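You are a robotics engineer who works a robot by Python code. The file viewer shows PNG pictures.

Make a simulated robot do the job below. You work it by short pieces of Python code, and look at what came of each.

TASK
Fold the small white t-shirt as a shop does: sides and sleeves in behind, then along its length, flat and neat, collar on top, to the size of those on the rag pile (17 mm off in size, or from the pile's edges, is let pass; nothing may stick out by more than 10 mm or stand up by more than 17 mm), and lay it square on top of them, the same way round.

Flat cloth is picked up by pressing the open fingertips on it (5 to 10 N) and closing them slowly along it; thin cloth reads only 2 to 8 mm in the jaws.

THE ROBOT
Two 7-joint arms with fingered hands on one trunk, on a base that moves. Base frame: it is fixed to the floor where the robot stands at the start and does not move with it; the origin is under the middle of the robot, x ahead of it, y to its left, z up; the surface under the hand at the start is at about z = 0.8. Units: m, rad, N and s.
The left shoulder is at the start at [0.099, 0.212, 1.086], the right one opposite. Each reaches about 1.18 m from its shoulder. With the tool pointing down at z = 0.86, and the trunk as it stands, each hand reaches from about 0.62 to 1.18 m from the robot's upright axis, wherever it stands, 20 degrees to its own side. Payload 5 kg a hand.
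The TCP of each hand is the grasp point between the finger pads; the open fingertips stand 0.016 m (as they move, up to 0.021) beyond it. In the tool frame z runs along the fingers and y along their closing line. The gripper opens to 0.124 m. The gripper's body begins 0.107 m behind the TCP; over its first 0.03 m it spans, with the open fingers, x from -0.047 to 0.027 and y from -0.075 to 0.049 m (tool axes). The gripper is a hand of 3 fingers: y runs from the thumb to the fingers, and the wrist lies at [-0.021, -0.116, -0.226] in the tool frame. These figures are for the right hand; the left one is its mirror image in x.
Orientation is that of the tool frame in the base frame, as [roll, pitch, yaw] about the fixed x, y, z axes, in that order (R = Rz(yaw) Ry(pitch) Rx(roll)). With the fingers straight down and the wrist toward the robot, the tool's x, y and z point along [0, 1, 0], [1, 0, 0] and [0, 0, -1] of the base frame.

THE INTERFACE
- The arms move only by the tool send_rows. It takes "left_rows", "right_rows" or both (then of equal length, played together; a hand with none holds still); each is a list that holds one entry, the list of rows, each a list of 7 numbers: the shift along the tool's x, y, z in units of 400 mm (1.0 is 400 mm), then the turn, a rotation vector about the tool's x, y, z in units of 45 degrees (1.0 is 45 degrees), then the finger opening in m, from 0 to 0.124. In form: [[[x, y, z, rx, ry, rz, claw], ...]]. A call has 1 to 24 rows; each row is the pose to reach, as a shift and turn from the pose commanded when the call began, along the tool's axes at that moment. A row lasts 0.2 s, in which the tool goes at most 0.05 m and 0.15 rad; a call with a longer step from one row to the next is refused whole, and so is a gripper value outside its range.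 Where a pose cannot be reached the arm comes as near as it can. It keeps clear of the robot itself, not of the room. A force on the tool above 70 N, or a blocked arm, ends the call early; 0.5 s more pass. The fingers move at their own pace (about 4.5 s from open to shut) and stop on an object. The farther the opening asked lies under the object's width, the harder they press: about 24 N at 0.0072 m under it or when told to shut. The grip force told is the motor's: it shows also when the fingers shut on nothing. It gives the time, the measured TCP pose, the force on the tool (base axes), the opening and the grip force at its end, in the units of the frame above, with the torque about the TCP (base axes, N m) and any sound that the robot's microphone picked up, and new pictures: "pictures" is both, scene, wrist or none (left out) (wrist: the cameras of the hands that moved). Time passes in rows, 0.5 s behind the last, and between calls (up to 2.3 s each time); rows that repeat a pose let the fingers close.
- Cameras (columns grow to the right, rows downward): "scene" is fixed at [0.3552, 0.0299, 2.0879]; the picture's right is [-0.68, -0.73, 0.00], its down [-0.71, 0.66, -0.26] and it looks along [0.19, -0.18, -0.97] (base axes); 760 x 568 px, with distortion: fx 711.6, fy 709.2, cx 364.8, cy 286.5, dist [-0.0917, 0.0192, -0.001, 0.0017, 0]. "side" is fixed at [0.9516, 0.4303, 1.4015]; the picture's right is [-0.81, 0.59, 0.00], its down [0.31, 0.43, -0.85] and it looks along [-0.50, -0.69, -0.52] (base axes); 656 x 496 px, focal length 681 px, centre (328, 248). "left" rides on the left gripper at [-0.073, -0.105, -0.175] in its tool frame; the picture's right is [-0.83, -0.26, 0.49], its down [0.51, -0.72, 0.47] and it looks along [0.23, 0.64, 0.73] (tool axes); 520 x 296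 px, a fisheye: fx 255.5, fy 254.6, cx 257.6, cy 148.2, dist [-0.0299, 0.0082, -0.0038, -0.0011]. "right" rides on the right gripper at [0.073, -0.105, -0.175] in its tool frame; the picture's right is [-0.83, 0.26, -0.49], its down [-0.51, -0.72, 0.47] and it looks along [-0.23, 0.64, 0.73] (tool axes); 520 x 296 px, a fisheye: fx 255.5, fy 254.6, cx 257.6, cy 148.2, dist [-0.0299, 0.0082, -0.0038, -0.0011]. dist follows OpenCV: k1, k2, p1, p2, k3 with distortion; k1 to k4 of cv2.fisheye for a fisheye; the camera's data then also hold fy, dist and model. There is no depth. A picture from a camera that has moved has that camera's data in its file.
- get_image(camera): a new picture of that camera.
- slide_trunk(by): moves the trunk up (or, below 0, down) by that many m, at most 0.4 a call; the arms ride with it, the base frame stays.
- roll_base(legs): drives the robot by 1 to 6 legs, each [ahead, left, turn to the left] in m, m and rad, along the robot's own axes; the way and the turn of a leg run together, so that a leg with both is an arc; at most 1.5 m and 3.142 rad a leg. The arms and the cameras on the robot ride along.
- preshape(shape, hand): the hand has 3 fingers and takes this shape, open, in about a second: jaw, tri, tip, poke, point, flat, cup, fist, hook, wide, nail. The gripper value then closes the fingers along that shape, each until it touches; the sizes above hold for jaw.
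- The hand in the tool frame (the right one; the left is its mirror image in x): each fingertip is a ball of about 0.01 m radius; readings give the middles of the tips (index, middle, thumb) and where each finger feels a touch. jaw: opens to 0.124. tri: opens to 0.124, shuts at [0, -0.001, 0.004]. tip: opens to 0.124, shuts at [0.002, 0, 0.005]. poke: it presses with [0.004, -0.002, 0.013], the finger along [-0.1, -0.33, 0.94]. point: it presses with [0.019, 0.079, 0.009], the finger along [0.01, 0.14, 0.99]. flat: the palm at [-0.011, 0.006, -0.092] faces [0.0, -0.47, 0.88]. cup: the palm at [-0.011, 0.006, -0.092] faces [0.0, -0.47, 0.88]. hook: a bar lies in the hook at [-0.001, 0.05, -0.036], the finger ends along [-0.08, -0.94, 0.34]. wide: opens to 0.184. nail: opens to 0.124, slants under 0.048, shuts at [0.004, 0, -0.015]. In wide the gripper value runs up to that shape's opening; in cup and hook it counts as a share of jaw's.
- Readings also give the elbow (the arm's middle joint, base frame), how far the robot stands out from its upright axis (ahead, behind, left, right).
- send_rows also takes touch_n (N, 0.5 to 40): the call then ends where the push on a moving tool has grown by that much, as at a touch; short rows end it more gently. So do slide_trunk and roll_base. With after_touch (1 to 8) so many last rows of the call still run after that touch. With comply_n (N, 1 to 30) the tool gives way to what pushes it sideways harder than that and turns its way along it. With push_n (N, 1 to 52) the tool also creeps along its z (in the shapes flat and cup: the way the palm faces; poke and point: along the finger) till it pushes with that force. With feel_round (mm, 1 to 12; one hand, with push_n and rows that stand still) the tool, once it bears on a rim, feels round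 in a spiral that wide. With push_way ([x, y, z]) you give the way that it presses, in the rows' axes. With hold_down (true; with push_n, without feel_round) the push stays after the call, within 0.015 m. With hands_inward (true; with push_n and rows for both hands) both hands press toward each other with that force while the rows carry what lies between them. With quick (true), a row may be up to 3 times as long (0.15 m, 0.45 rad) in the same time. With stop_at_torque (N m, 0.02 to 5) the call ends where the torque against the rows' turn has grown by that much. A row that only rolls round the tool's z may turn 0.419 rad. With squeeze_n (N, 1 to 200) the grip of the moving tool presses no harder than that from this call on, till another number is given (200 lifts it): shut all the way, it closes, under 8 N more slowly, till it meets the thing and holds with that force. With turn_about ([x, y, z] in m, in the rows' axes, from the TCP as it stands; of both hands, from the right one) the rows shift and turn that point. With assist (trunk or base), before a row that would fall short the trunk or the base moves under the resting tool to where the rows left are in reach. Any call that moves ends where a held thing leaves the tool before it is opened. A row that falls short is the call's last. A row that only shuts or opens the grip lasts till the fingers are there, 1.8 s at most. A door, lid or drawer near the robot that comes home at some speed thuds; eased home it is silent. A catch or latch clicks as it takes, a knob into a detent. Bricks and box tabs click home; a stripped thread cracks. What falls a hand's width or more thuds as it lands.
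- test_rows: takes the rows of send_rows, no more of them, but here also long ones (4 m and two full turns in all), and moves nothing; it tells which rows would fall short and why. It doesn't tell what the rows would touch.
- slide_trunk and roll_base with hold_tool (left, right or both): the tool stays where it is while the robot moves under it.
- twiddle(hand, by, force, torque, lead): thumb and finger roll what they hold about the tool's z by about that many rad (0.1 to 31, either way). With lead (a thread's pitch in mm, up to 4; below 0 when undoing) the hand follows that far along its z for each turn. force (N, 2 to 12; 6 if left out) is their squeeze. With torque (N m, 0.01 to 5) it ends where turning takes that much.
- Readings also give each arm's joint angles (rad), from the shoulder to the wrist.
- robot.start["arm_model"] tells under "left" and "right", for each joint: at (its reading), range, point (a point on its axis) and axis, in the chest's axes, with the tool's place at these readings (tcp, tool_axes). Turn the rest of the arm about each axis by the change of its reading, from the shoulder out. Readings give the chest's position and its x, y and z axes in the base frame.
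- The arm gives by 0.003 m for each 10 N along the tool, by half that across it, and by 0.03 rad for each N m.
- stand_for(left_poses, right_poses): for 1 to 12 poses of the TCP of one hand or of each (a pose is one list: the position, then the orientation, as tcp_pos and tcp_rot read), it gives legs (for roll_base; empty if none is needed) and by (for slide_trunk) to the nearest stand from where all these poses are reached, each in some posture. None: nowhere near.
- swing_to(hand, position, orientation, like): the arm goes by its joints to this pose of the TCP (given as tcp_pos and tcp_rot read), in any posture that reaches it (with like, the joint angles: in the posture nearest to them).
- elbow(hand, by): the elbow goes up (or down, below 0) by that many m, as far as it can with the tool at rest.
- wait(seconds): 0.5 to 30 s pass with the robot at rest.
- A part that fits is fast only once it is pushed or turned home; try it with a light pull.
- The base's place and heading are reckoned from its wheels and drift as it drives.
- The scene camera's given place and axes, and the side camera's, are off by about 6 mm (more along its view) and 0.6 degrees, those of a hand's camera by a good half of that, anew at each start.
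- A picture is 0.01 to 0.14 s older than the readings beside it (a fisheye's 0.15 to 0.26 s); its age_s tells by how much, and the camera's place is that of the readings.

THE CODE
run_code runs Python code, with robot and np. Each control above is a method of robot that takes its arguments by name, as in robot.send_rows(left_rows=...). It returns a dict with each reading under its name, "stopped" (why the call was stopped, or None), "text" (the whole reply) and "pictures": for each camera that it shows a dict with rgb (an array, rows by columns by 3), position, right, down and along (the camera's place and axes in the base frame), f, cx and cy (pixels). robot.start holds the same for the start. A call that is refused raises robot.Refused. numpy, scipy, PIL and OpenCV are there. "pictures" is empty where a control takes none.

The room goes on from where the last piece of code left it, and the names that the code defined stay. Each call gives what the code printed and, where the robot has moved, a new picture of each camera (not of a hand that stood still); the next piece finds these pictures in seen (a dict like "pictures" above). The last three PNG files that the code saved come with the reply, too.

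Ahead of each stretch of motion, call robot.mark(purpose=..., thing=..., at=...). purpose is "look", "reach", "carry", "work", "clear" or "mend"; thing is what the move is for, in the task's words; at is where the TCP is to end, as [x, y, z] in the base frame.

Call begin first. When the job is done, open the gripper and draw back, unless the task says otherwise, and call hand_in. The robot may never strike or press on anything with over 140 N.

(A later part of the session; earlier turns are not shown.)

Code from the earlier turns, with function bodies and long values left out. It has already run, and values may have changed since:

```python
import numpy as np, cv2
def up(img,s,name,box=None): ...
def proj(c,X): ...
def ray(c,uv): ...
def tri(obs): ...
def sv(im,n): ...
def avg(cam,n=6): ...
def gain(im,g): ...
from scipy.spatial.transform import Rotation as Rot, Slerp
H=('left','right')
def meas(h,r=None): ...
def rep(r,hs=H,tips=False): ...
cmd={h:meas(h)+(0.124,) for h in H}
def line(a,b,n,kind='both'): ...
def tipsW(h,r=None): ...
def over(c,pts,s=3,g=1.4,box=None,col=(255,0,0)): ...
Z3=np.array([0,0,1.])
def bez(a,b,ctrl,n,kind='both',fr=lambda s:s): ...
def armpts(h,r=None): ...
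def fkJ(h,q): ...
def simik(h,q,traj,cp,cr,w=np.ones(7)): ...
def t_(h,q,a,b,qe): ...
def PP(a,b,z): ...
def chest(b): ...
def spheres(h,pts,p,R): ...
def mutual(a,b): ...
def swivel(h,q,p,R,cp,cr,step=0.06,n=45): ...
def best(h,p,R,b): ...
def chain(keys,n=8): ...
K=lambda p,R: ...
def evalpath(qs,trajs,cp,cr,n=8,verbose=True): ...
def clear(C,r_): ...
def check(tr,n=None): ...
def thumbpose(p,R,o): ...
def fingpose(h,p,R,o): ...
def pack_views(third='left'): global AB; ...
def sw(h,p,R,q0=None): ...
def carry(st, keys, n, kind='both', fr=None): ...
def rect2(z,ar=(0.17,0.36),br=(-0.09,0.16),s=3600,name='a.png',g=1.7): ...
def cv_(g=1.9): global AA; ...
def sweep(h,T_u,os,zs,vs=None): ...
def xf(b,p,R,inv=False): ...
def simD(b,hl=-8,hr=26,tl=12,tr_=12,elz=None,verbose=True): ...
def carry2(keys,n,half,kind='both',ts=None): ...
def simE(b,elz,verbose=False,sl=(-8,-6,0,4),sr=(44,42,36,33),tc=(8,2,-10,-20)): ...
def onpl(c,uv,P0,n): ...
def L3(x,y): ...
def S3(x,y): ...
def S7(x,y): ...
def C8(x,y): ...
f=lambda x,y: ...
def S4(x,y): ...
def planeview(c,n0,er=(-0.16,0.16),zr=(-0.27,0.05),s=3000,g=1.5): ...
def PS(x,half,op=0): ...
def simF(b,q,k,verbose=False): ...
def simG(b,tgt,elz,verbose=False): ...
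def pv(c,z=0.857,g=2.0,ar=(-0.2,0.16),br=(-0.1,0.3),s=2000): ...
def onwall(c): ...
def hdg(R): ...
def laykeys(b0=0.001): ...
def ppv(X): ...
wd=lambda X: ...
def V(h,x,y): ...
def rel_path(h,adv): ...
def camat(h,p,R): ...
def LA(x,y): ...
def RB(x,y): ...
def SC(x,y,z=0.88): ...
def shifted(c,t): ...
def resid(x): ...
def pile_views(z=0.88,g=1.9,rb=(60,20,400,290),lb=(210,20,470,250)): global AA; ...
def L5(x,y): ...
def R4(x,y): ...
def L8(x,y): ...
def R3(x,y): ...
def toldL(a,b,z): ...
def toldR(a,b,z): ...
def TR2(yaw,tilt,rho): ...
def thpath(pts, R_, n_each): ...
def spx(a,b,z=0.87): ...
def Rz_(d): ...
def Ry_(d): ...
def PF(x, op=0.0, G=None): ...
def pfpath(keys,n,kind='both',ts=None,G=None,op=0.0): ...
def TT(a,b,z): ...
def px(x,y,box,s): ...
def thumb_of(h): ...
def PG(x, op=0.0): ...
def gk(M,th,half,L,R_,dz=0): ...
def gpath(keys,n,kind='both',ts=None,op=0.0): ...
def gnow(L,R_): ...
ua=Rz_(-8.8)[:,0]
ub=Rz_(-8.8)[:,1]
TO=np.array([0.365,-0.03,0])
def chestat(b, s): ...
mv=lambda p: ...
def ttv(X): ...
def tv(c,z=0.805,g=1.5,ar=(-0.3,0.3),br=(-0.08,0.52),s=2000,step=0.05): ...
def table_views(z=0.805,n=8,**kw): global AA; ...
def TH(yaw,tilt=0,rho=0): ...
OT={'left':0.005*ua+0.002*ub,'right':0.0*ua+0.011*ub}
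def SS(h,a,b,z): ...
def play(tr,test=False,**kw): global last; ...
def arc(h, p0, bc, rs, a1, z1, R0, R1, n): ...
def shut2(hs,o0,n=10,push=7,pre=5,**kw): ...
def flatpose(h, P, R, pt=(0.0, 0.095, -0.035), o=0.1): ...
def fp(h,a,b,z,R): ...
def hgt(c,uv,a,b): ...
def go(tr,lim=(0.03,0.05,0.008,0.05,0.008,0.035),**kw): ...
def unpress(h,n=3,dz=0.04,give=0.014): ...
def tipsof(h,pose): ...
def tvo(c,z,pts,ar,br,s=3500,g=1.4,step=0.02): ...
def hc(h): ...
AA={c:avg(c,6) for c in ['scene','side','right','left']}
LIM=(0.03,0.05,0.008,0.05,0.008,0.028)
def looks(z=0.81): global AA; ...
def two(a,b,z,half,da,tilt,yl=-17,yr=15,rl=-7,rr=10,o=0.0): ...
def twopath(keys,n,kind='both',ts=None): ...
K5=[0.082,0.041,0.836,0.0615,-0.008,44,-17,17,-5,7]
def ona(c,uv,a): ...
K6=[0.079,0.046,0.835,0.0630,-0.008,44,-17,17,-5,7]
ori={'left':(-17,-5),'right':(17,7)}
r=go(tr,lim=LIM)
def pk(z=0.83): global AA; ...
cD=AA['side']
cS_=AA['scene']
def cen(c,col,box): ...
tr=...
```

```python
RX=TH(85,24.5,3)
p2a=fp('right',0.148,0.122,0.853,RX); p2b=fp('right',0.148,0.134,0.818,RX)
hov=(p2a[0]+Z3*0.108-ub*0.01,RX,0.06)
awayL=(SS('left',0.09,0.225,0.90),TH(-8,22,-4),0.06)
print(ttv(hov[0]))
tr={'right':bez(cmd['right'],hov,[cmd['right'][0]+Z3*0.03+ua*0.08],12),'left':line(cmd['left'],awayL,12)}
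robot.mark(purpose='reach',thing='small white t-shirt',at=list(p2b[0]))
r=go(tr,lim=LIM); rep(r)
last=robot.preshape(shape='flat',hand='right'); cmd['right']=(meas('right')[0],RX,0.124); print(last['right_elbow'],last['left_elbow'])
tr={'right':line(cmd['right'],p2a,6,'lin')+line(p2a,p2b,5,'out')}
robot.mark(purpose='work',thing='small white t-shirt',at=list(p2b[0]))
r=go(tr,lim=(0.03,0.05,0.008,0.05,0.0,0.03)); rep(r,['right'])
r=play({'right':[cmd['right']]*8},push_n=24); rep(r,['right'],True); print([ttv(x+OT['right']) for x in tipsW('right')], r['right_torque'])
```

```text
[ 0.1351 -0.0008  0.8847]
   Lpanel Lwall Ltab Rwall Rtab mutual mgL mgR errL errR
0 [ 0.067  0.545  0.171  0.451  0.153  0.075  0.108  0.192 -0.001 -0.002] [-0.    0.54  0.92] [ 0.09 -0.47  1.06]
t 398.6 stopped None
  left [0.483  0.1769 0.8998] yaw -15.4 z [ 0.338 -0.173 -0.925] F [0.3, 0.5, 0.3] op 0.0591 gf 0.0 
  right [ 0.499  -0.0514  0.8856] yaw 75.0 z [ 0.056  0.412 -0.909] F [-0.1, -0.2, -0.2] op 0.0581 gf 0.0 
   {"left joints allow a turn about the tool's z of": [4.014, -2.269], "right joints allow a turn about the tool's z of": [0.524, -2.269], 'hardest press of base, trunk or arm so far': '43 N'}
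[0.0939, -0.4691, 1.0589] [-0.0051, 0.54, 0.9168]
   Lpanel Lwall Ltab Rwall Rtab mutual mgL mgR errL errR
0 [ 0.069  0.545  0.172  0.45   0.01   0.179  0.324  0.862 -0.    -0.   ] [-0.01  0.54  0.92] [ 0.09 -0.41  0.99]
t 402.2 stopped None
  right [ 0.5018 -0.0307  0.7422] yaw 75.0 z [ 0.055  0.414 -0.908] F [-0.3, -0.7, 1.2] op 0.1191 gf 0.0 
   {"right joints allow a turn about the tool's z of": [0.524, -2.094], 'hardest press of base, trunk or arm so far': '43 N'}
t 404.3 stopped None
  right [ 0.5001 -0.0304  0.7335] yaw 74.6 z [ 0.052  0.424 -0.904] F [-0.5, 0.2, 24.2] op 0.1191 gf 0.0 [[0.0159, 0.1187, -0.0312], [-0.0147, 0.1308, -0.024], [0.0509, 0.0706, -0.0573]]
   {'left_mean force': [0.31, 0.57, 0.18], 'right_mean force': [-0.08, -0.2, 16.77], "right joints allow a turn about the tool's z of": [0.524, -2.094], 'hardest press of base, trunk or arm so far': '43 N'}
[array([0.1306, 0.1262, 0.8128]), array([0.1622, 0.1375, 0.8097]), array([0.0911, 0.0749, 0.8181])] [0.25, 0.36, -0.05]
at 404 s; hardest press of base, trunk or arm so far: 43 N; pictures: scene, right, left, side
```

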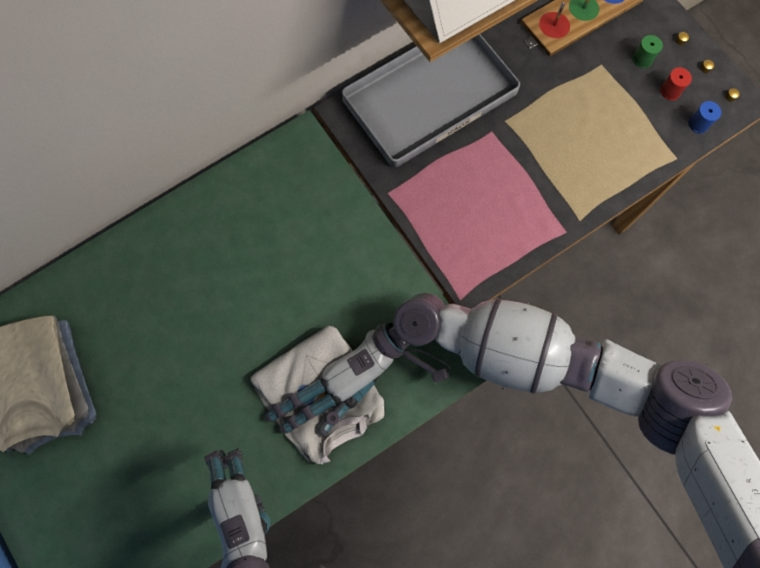

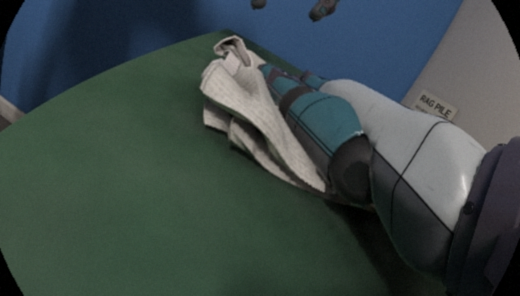

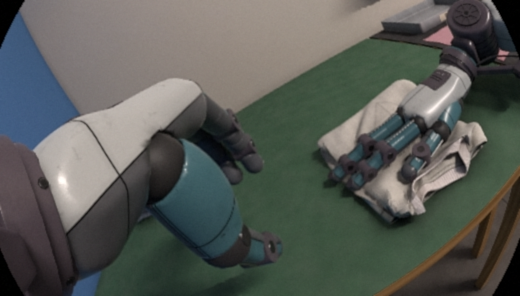

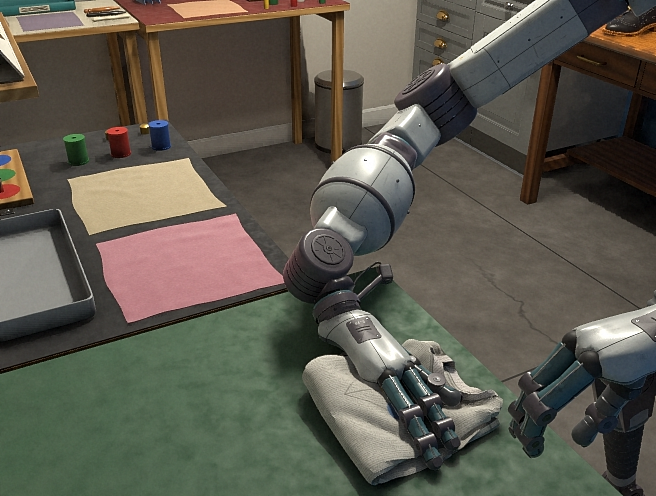

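```python
u=unpress('right',3,0.05)
p1a=fp('right',0.226,0.126,0.852,RX); p1b=fp('right',0.226,0.128,0.817,RX)
tr=u+bez(u[-1],p1a,[u[-1][0]+Z3*0.025+ua*0.02,p1a[0]+Z3*0.025],6,'lin')+line(p1a,p1b,4,'out')
robot.mark(purpose='work',thing='small white t-shirt',at=list(p1b[0]))
r=go({'right':tr},lim=(0.03,0.05,0.008,0.05,-0.015,0.03)); print((meas('right')[0]-cmd['right'][0]).round(4))
r=play({'right':[cmd['right']]*8},push_n=24); rep(r,['right'],True); print([ttv(x+OT['right']) for x in tipsW('right')], r['right_torque'])
u=unpress('right',3,0.05); hr7=fp('right',0.20,-0.07,0.915,TH(45,22,4))
robot.mark(purpose='clear',thing='small white t-shirt',at=list(hr7[0]))
r=go({'right':u+bez(u[-1],hr7,[u[-1][0]+Z3*0.06],9)},lim=(0.03,0.05,0.008,0.05,-0.015,0.03)); print((meas('right')[0]-cmd['right'][0]).round(4)); cmd['right']=(*meas('right'),0.124)
def pk(z=0.822,lb=(280,40,520,240),rb=(0,30,300,230)):
    global AA
    AA={c:avg(c,6) for c in ['scene','side','right','left']}
    sv(tv(AA['scene'],z,ar=(-0.19,0.11),br=(-0.08,0.28),s=3000,step=0.02,g=1.25),'a.png')
    A=over(AA['left'],[],s=4,g=1.3,box=lb); B=over(AA['right'],[],s=4,g=1.3,box=rb); w=max(A.shape[1],B.shape[1])
    sv(np.vstack([np.pad(X,((0,0),(0,w-X.shape[1]),(0,0))) for X in (A,B)]),'b.png')
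    up(gain(AA['side']['rgb'],1.3),5,'c.png',(280,320,540,496))
pk()
```

```text
Lpanel Lwall Ltab Rwall Rtab mutual mgL mgR errL errR
0 [ 0.07   0.545  0.172  0.373  0.005  0.192  0.33   0.75  -0.    -0.001] [-0.01  0.54  0.92] [ 0.14 -0.35  1.01]
[-0.0002 -0.0014  0.0023]
t 409.6 stopped None
  right [ 0.5775 -0.0479  0.7356] yaw 74.5 z [ 0.044  0.432 -0.901] F [0.5, 1.5, 23.8] op 0.0 gf 0.0 [[0.0159, 0.1187, -0.0312], [-0.0147, 0.1308, -0.024], [0.0509, 0.0706, -0.0573]]
   {'left_mean force': [0.31, 0.59, 0.21], 'right_mean force': [0.89, 0.7, 17.21], "right joints allow a turn about the tool's z of": [0.698, -0.698], 'hardest press of base, trunk or arm so far': '43 N'}
[array([0.2101, 0.1201, 0.8157]), array([0.2416, 0.1315, 0.8124]), array([0.1708, 0.0686, 0.8209])] [0.39, 0.51, -0.1]
   Lpanel Lwall Ltab Rwall Rtab mutual mgL mgR errL errR
0 [ 0.067  0.545  0.172  0.373  0.007  0.219  0.329  0.685 -0.    -0.002] [-0.    0.54  0.92] [-0.04 -0.57  1.1 ]
[-0.0011 -0.0009  0.0019]
at 412 s; hardest press of base, trunk or arm so far: 43 N; pictures: scene, right, side, a.png, b.png, c.png
```

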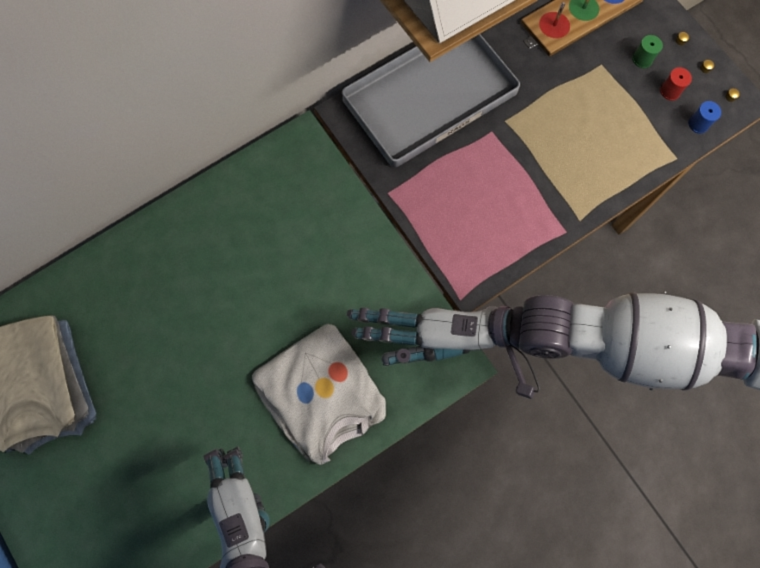

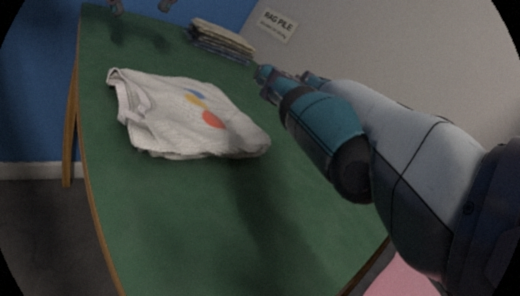

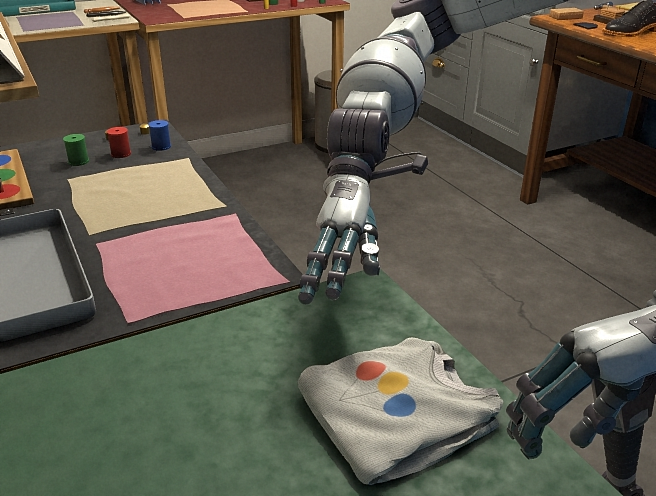

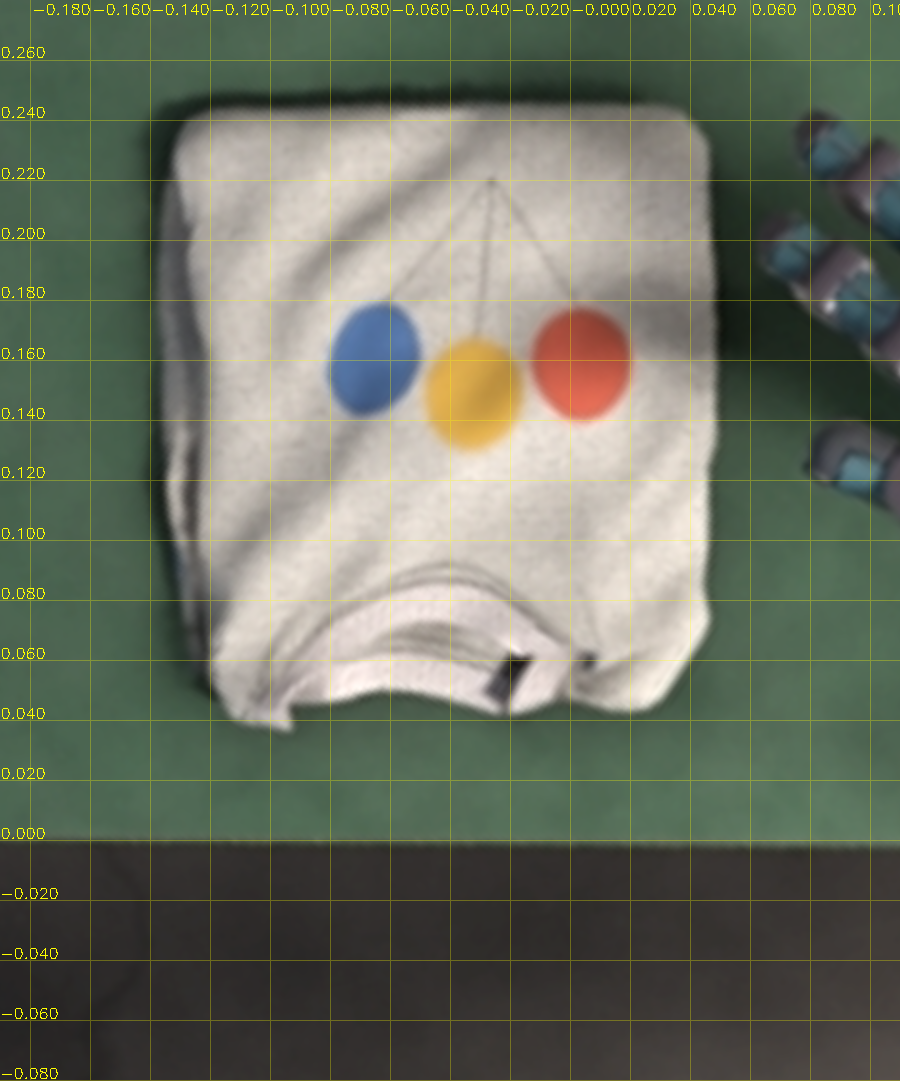

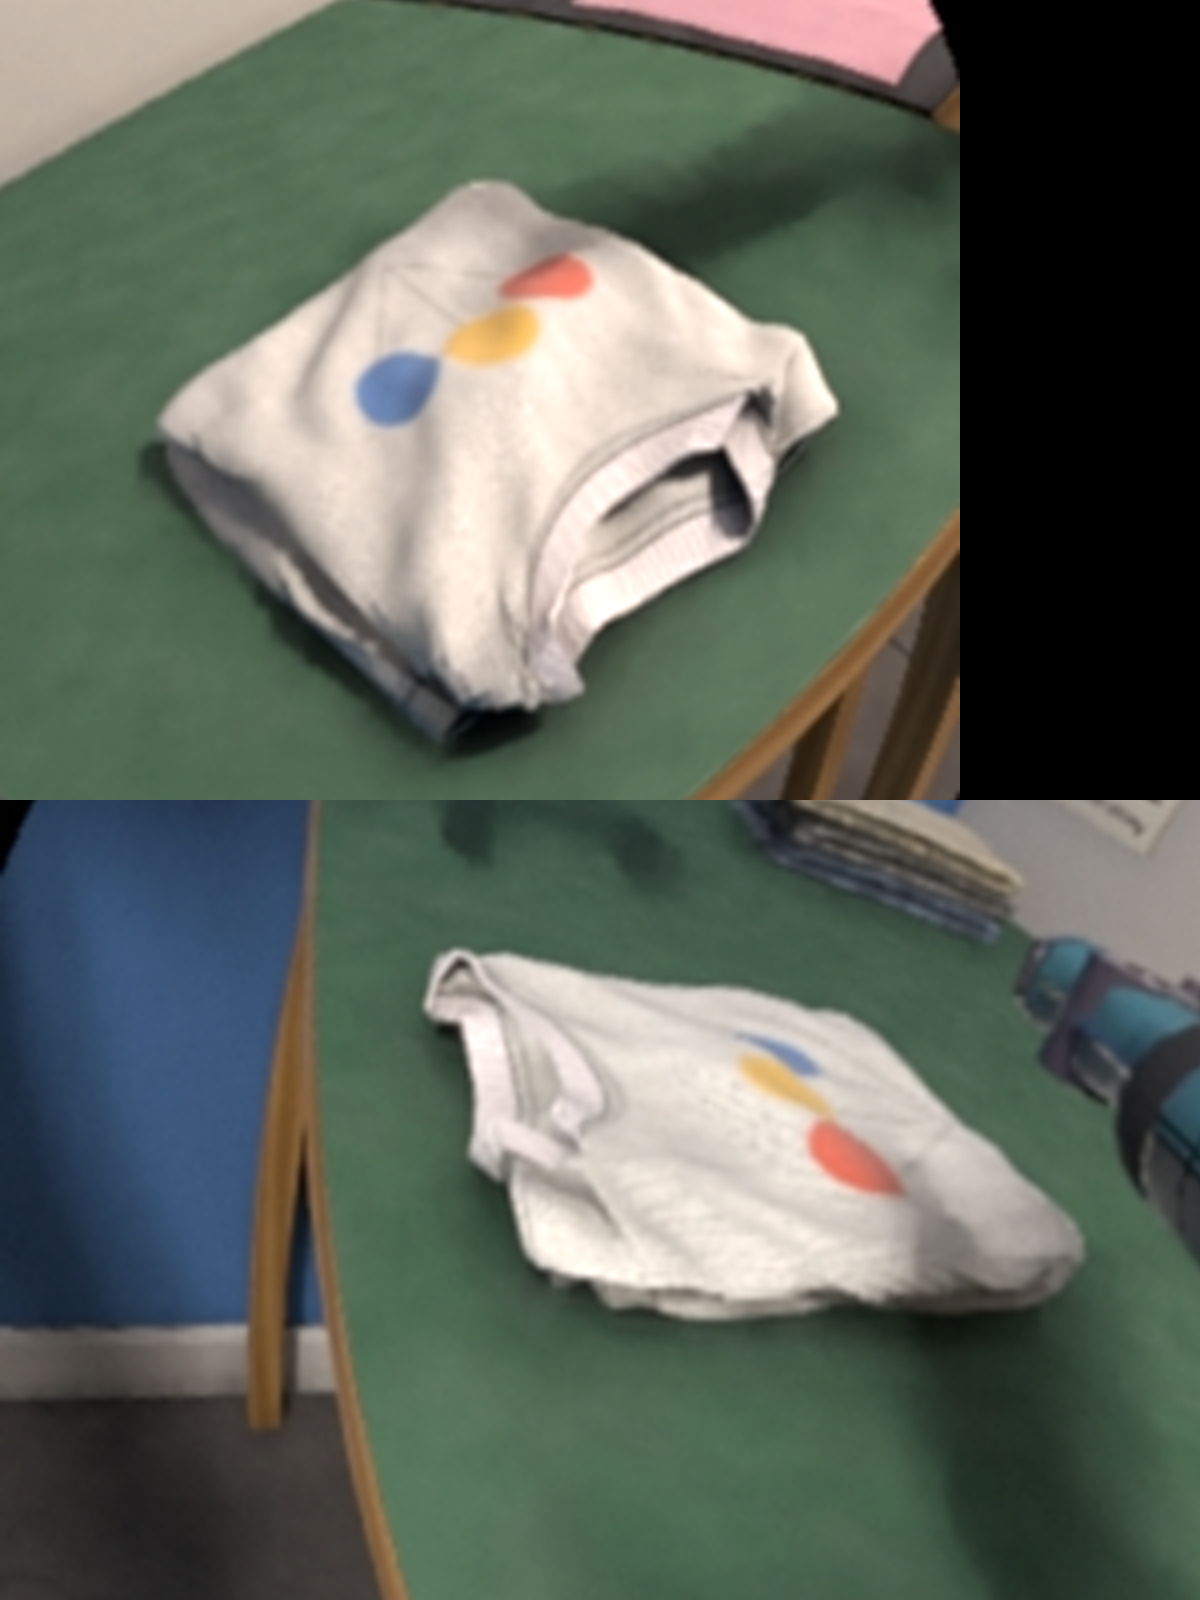

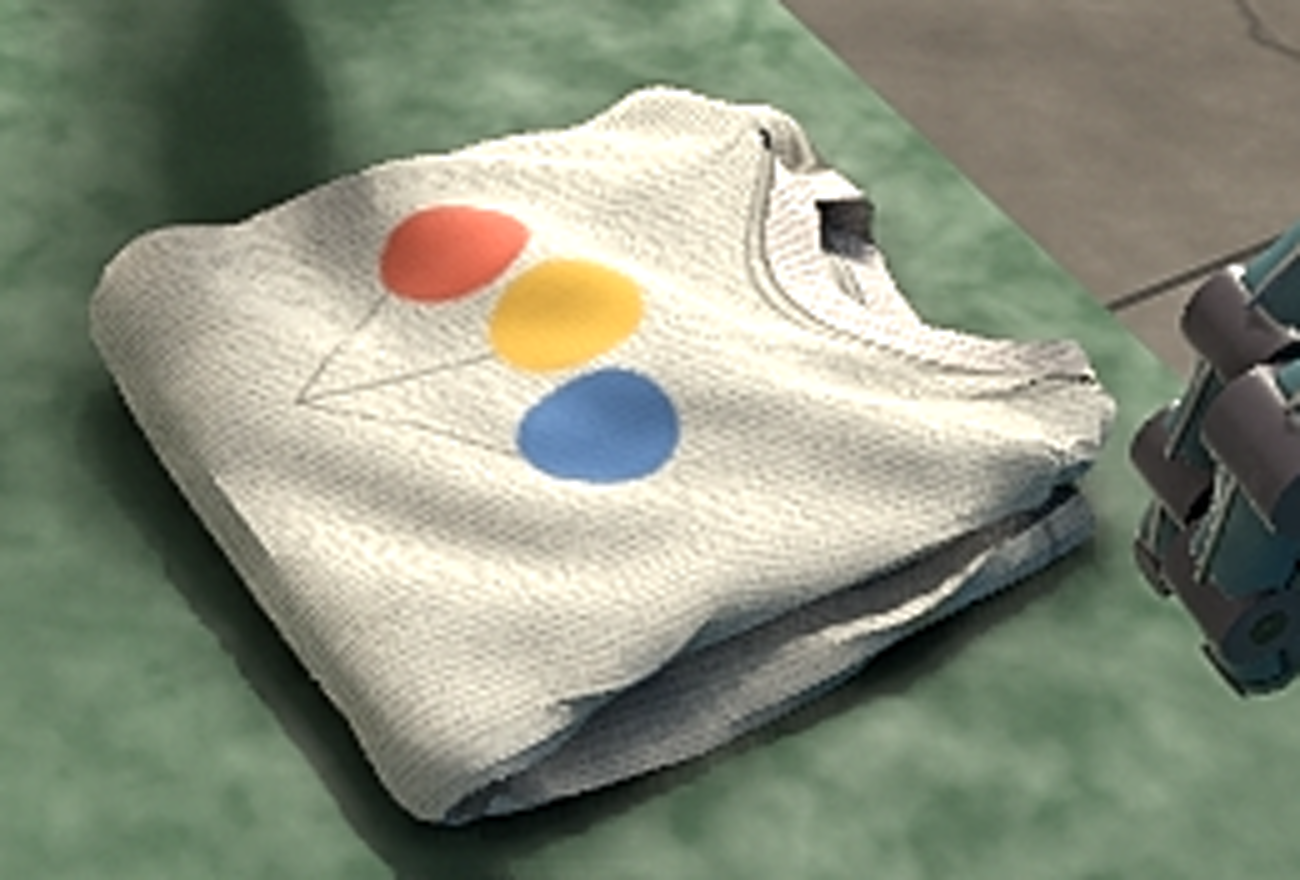

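```python
cS_=AA['scene']; cD=dict(AA['side'],position=AA['side']['position']-0.0185*ua)
for col in ('red','yellow','blue'):
    u=cen(cS_,col,(280,340,370,420)); v=cen(cD,col,(340,350,430,425)); w=cen(AA['left'],col,(350,90,440,160))
    X,res=tri([(cS_,u),(cD,v)]); X2,res2=tri([(cS_,u),(hc('left'),w)]); print(col,ttv(X),res,ttv(X2),res2)
def sc(a,b,z=0.822): return proj(cS_,TT(a,b,z))[0]
lb=(280,40); rb=(0,30); sb=(280,320)
P={'knot':[(cS_,sc(0.2205,0.026)),(cD,px(299,402,sb,5)),(hc('left'),px(386,266,lb,4))],
   'Ltip':[(cS_,sc(0.037,0.093)),(hc('left'),px(584,688,lb,4)),(hc('right'),px(428,1015-800,rb,4))],
   'Lshoulder top':[(cS_,sc(0.046,0.103)),(cD,px(1085,345,sb,5)),(hc('right'),px(462,950-800,rb,4))],
   'Rtip':[(cS_,sc(0.062,0.0135)),(cD,px(817,200,sb,5)),(hc('left'),px(723,448,lb,4))],
   'Rsh corner':[(cS_,sc(0.044,-0.027)),(hc('left'),px(836,408,lb,4))],
   'Rsh side':[(cS_,sc(0.072,-0.046)),(hc('left'),px(790,326,lb,4)),(cD,px(660,90,sb,5))],
   'Lhem':[(cD,px(1092,530,sb,5)),(hc('left'),px(447,745,lb,4))],
   'neck':[(cS_,sc(0.091,0.042)),(hc('left'),px(600,452,lb,4))]}
for k,o_ in P.items():
    X,res=tri(o_); print(k,ttv(X),res)
```

```text
red [ 0.156  -0.0019  0.8307] [array([-0.1,  1.1]), array([-1.5, -0.4])] [ 0.1576 -0.003   0.8305] [array([-0.1,  0. ]), array([ 0.1, -0. ])]
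yellow [0.1453 0.034  0.8352] [array([-0.2,  1.2]), array([-1.6, -0.4])] [0.1473 0.033  0.8334] [array([-0.3,  0. ]), array([ 0.3, -0.1])]
blue [0.1566 0.0674 0.8327] [array([-0.2,  1.6]), array([-2.4, -0.6])] [0.1601 0.0668 0.8283] [array([-0.8,  0.1]), array([ 1. , -0.3])]
knot [0.2158 0.0288 0.8338] [array([-0.4,  1.9]), array([-2.7, -0.5]), array([ 0.4, -0.3])]
Ltip [0.0423 0.092  0.8087] [array([-0.9, -2.7]), array([0.5, 0.8]), array([-2.7, -1. ])]
Lshoulder top [0.0465 0.1005 0.8338] [array([ 0.7, -1.2]), array([-5.1,  2.9]), array([-4.4, -4.1])]
Rtip [0.0604 0.017  0.8253] [array([-1.2,  1.7]), array([-2.7, -0.7]), array([1.3, 0.1])]
Rsh corner [ 0.0462 -0.026   0.8179] [array([-1.2, -0.5]), array([1.7, 0.2])]
Rsh side [ 0.0723 -0.0399  0.8256] [array([-2.9,  1.6]), array([3.3, 0.7]), array([-3.5, -1.4])]
Lhem [0.0553 0.1283 0.8077] [array([-0.2, -0.3]), array([-0.2,  0.3])]
neck [0.0908 0.0421 0.824 ] [array([-0.,  0.]), array([-0., -0.])]
at 412 s; hardest press of base, trunk or arm so far: 43 N; pictures: none, as the robot has not moved
```

```python
def flatpinch(ap,bl,br,z,tilt,o,yl=-17,yr=17,rl=0,rr=0):
    return {'left':(SS('left',ap,bl,z),TH(yl,tilt,rl),o),'right':(SS('right',ap,br,z),TH(yr,tilt,rr),o)}
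RS=TH(18,15,2)
s0=fp('right',0.132,0.04,0.85,RS); s1=fp('right',0.132,0.04,0.820,RS)
mv_=-0.100*ua-0.035*ub
tr=bez(cmd['right'],s0,[s0[0]+Z3*0.04],7)+line(s0,s1,3,'out')
sl_=line(s1,(s1[0]+mv_,RS,0.124),12)
FP=flatpinch(-0.02,0.063,-0.053,0.806,66,0.05); FP0=flatpinch(-0.09,0.07,-0.06,0.80,66,0.06)
trR=tr+sl_+line(sl_[-1],(sl_[-1][0]+Z3*0.1,RS,0.1),5); trR+=line(trR[-1],FP0['right'],12)+line(FP0['right'],FP['right'],5)
trL=[cmd['left']]*27+line(cmd['left'],FP0['left'],12)+line(FP0['left'],FP['left'],5)
print(check({'left':trL,'right':trR},11))
```

```text
Lpanel Lwall Ltab Rwall Rtab mutual mgL mgR errL errR
0 [ 0.067  0.545  0.172  0.523  0.049  0.149  0.323  0.405 -0.    -0.001] [-0.    0.54  0.92] [-0.08 -0.42  0.9 ]
1 [ 0.067  0.545  0.172  0.611  0.055  0.172  0.323  0.262 -0.    -0.   ] [-0.    0.54  0.92] [-0.15 -0.46  0.91]
2 [ 0.067  0.545  0.13   0.699  0.127  0.136  0.247  0.097 -0.001 -0.002] [-0.19  0.47  0.86] [-0.25 -0.46  0.91]
3 [ 0.202  0.674  0.117  0.68   0.112  0.056  0.28   0.233 -0.001 -0.001] [-0.29  0.31  0.84] [-0.26 -0.4   0.88]
[ 0.0671  0.545   0.1173  0.5227  0.0495  0.056   0.2468  0.0968 -0.0014
 -0.0019]
at 412 s; hardest press of base, trunk or arm so far: 43 N; pictures: none, as the robot has not moved
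```

```python
print(play({h:[FP0[h],FP[h]] for h in H},test=True))
robot.mark(purpose='reach',thing='small white t-shirt',at=list(s1[0]))
r=go({'right':tr},lim=LIM); rep(r,['right'])
robot.mark(purpose='carry',thing='small white t-shirt',at=list(sl_[-1][0]))
r=play({'right':[cmd['right']]*6+sl_},push_n=7); rep(r,['right']); print([ttv(x+OT['right']) for x in tipsW('right')])
pk(lb=(260,60,520,296))
```

```text
every row is in reach
left fingertips at the last pose, as now bent (base frame): [[0.364, 0.018, 0.84], [0.375, 0.039, 0.84], [0.338, 0.039, 0.767]]
right fingertips at the last pose, as now bent (base frame): [[0.353, -0.072, 0.928], [0.369, -0.101, 0.935], [0.303, -0.042, 0.893]]
   Lpanel Lwall Ltab Rwall Rtab mutual mgL mgR errL errR
0 [ 0.067  0.545  0.172  0.523  0.049  0.149  0.323  0.405 -0.    -0.001] [-0.    0.54  0.92] [-0.07 -0.42  0.9 ]
t 415.0 stopped None
  right [ 0.3873 -0.0377  0.7616] yaw 8.4 z [ 0.249  0.081 -0.965] F [0.3, -0.3, 0.5] op 0.1191 gf 0.1 
   {"right joints allow a turn about the tool's z of": [2.094, -4.887], 'hardest press of base, trunk or arm so far': '43 N'}
t 419.0 stopped None
  right [ 0.2822 -0.0564  0.7561] yaw 8.7 z [ 0.26   0.081 -0.962] F [1.3, -0.2, 2.5] op 0.1191 gf 0.0 
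   {"right joints allow a turn about the tool's z of": [2.269, -5.236], 'hardest press of base, trunk or arm so far': '43 N'}
[array([0.0187, 0.0179, 0.8187]), array([ 0.041 , -0.0072,  0.8129]), array([-0.0451,  0.035 ,  0.8328])]
at 420 s; hardest press of base, trunk or arm so far: 43 N; pictures: scene, right, side, a.png, b.png, c.png
```

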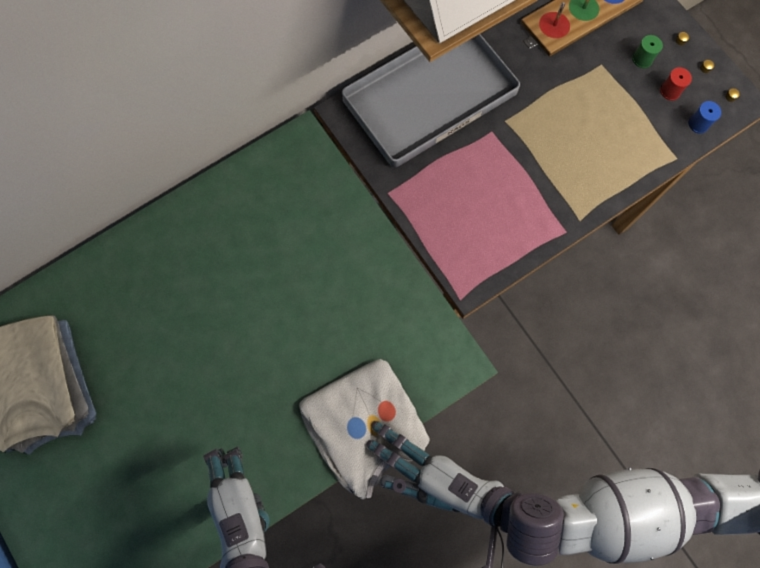

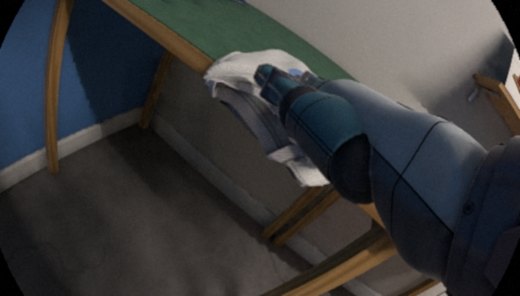

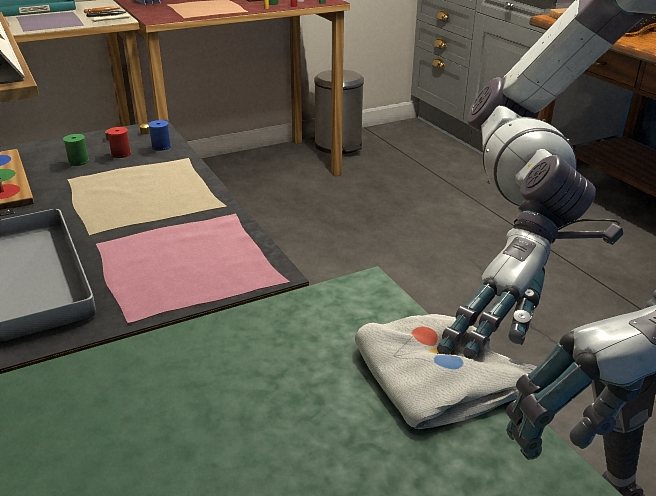

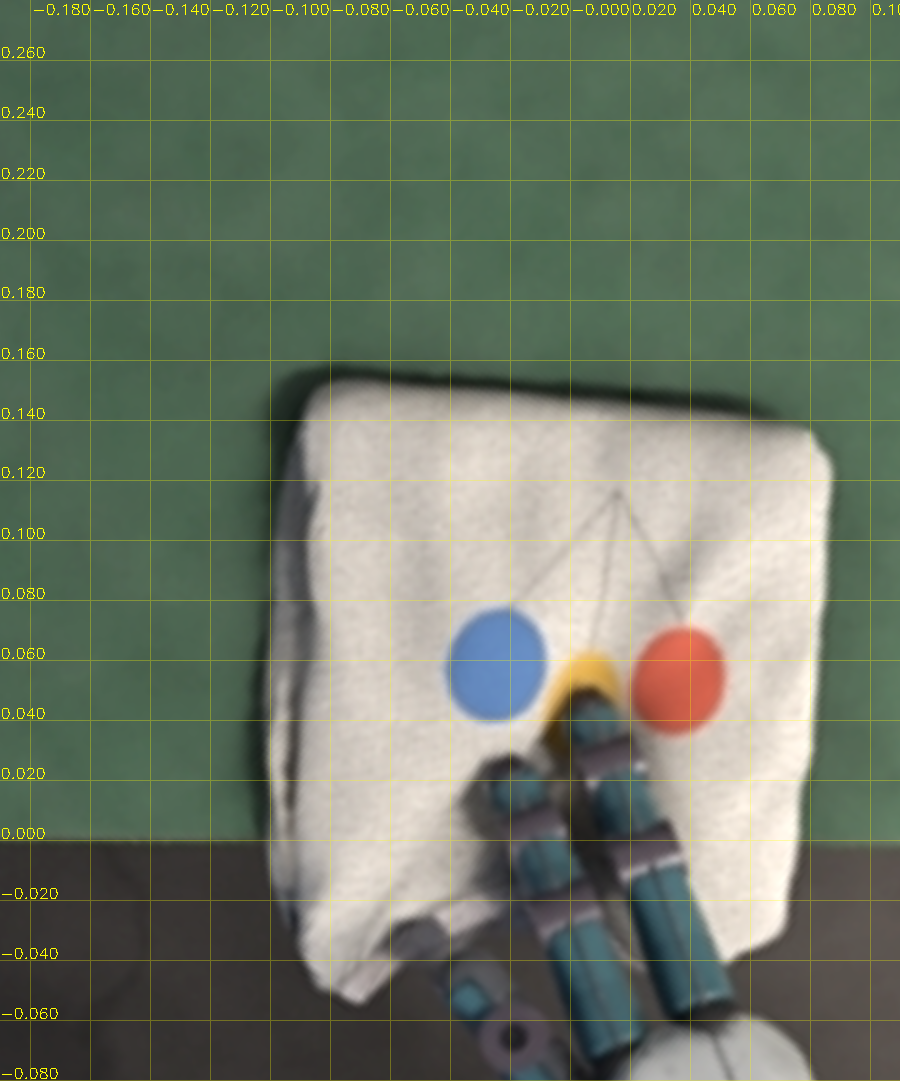

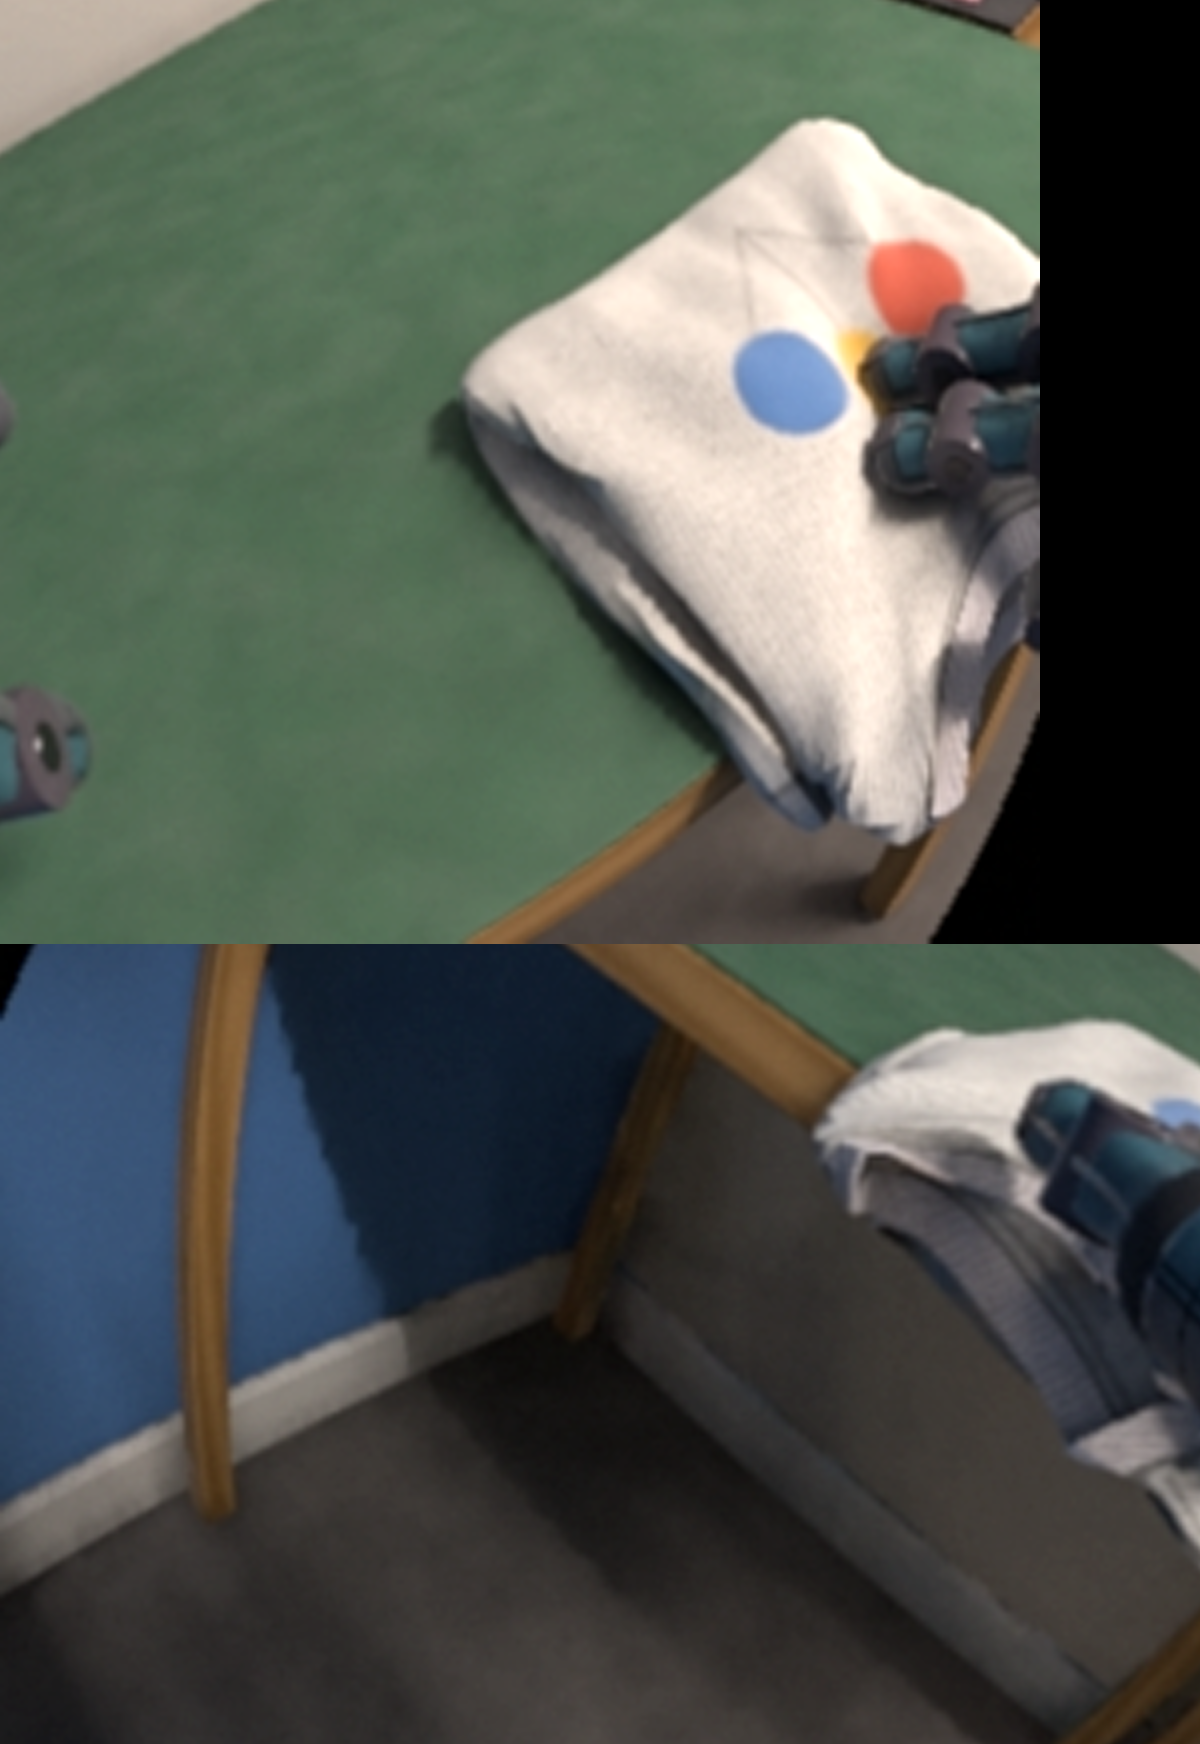

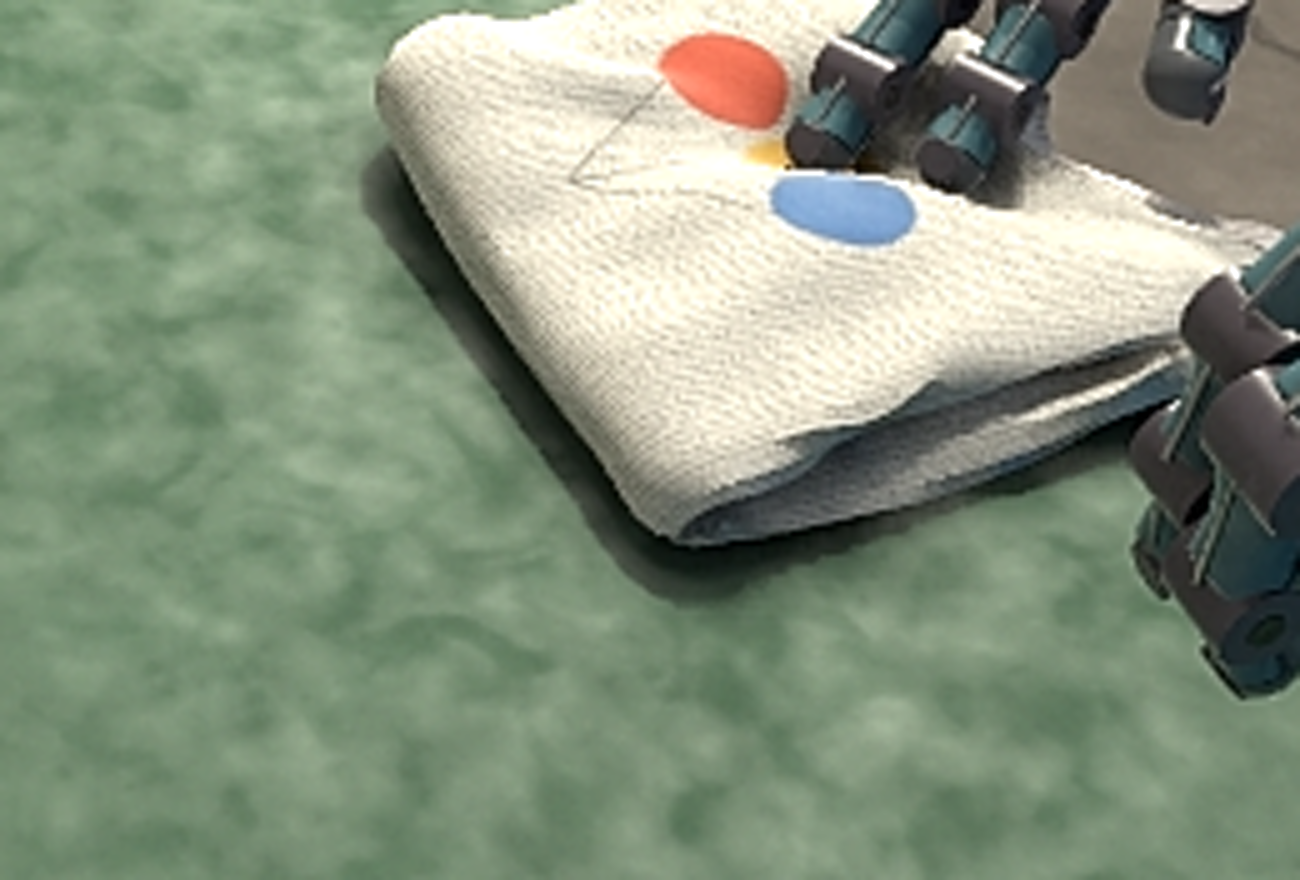

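```python
p,R,_=cmd['right']; tipm=p+R@np.array([0,0.125,-0.027])
R2=Rot.from_euler('z',3,degrees=True).as_matrix()@R
e=(tipm-0.011*ua-R2@np.array([0,0.125,-0.027]),R2,0.124)
robot.mark(purpose='carry',thing='small white t-shirt',at=list(e[0]))
r=play({'right':line(cmd['right'],e,4)},push_n=5); rep(r,['right'])
u=unpress('right',3,0.05,give=0.003)
FP0=flatpinch(-0.125,0.092,-0.085,0.83,58,0.07)
trR=u+bez(u[-1],FP0['right'],[u[-1][0]+Z3*0.04-ua*0.02],11)
trL=[cmd['left']]*1+bez(cmd['left'],FP0['left'],[SS('left',-0.10,0.16,0.93)],13)
robot.mark(purpose='reach',thing='small white t-shirt',at=list(FP['left'][0]))
r=go({'left':trL,'right':trR},lim=LIM); rep(r)
last=robot.preshape(shape='jaw',hand='right')
for h in H: print(h,(meas(h)[0]-cmd[h][0]).round(4),last[h+'_elbow']); cmd[h]=(*meas(h),cmd[h][2])
cmd['right']=(cmd['right'][0],cmd['right'][1],0.124)
pk(lb=(220,90,480,296),rb=(40,90,300,296))
```

```text
t 421.0 stopped None
  right [ 0.2718 -0.0609  0.7548] yaw 11.4 z [ 0.254  0.093 -0.963] F [0.8, -0.8, 3.2] op 0.0 gf 0.1 
   {"right joints allow a turn about the tool's z of": [2.269, -5.061], 'hardest press of base, trunk or arm so far': '43 N'}
   Lpanel Lwall Ltab Rwall Rtab mutual mgL mgR errL errR
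0 [ 0.066  0.545  0.172  0.709  0.13   0.118  0.058  0.131 -0.002 -0.002] [-0.38  0.37  0.89] [-0.37 -0.42  0.92]
t 424.4 stopped None
  left [0.2502 0.0785 0.8307] yaw -26.0 z [ 0.764 -0.366 -0.531] F [0.6, 1.0, 1.0] op 0.0686 gf 0.1 
  right [ 0.2261 -0.1065  0.8314] yaw 8.2 z [ 0.837  0.128 -0.531] F [-0.1, -0.7, -0.1] op 0.1191 gf 0.1 
   {"left joints allow a turn about the tool's z of": [4.363, -0.175], "right joints allow a turn about the tool's z of": [1.396, -0.698], 'hardest press of base, trunk or arm so far': '43 N'}
left [ 0.0001 -0.      0.0005] [-0.3741, 0.379, 0.8941]
right [-0.001  -0.0008  0.0006] [-0.3801, -0.4151, 0.9232]
at 425 s; hardest press of base, trunk or arm so far: 43 N; pictures: scene, right, left, side, a.png, b.png, c.png
```

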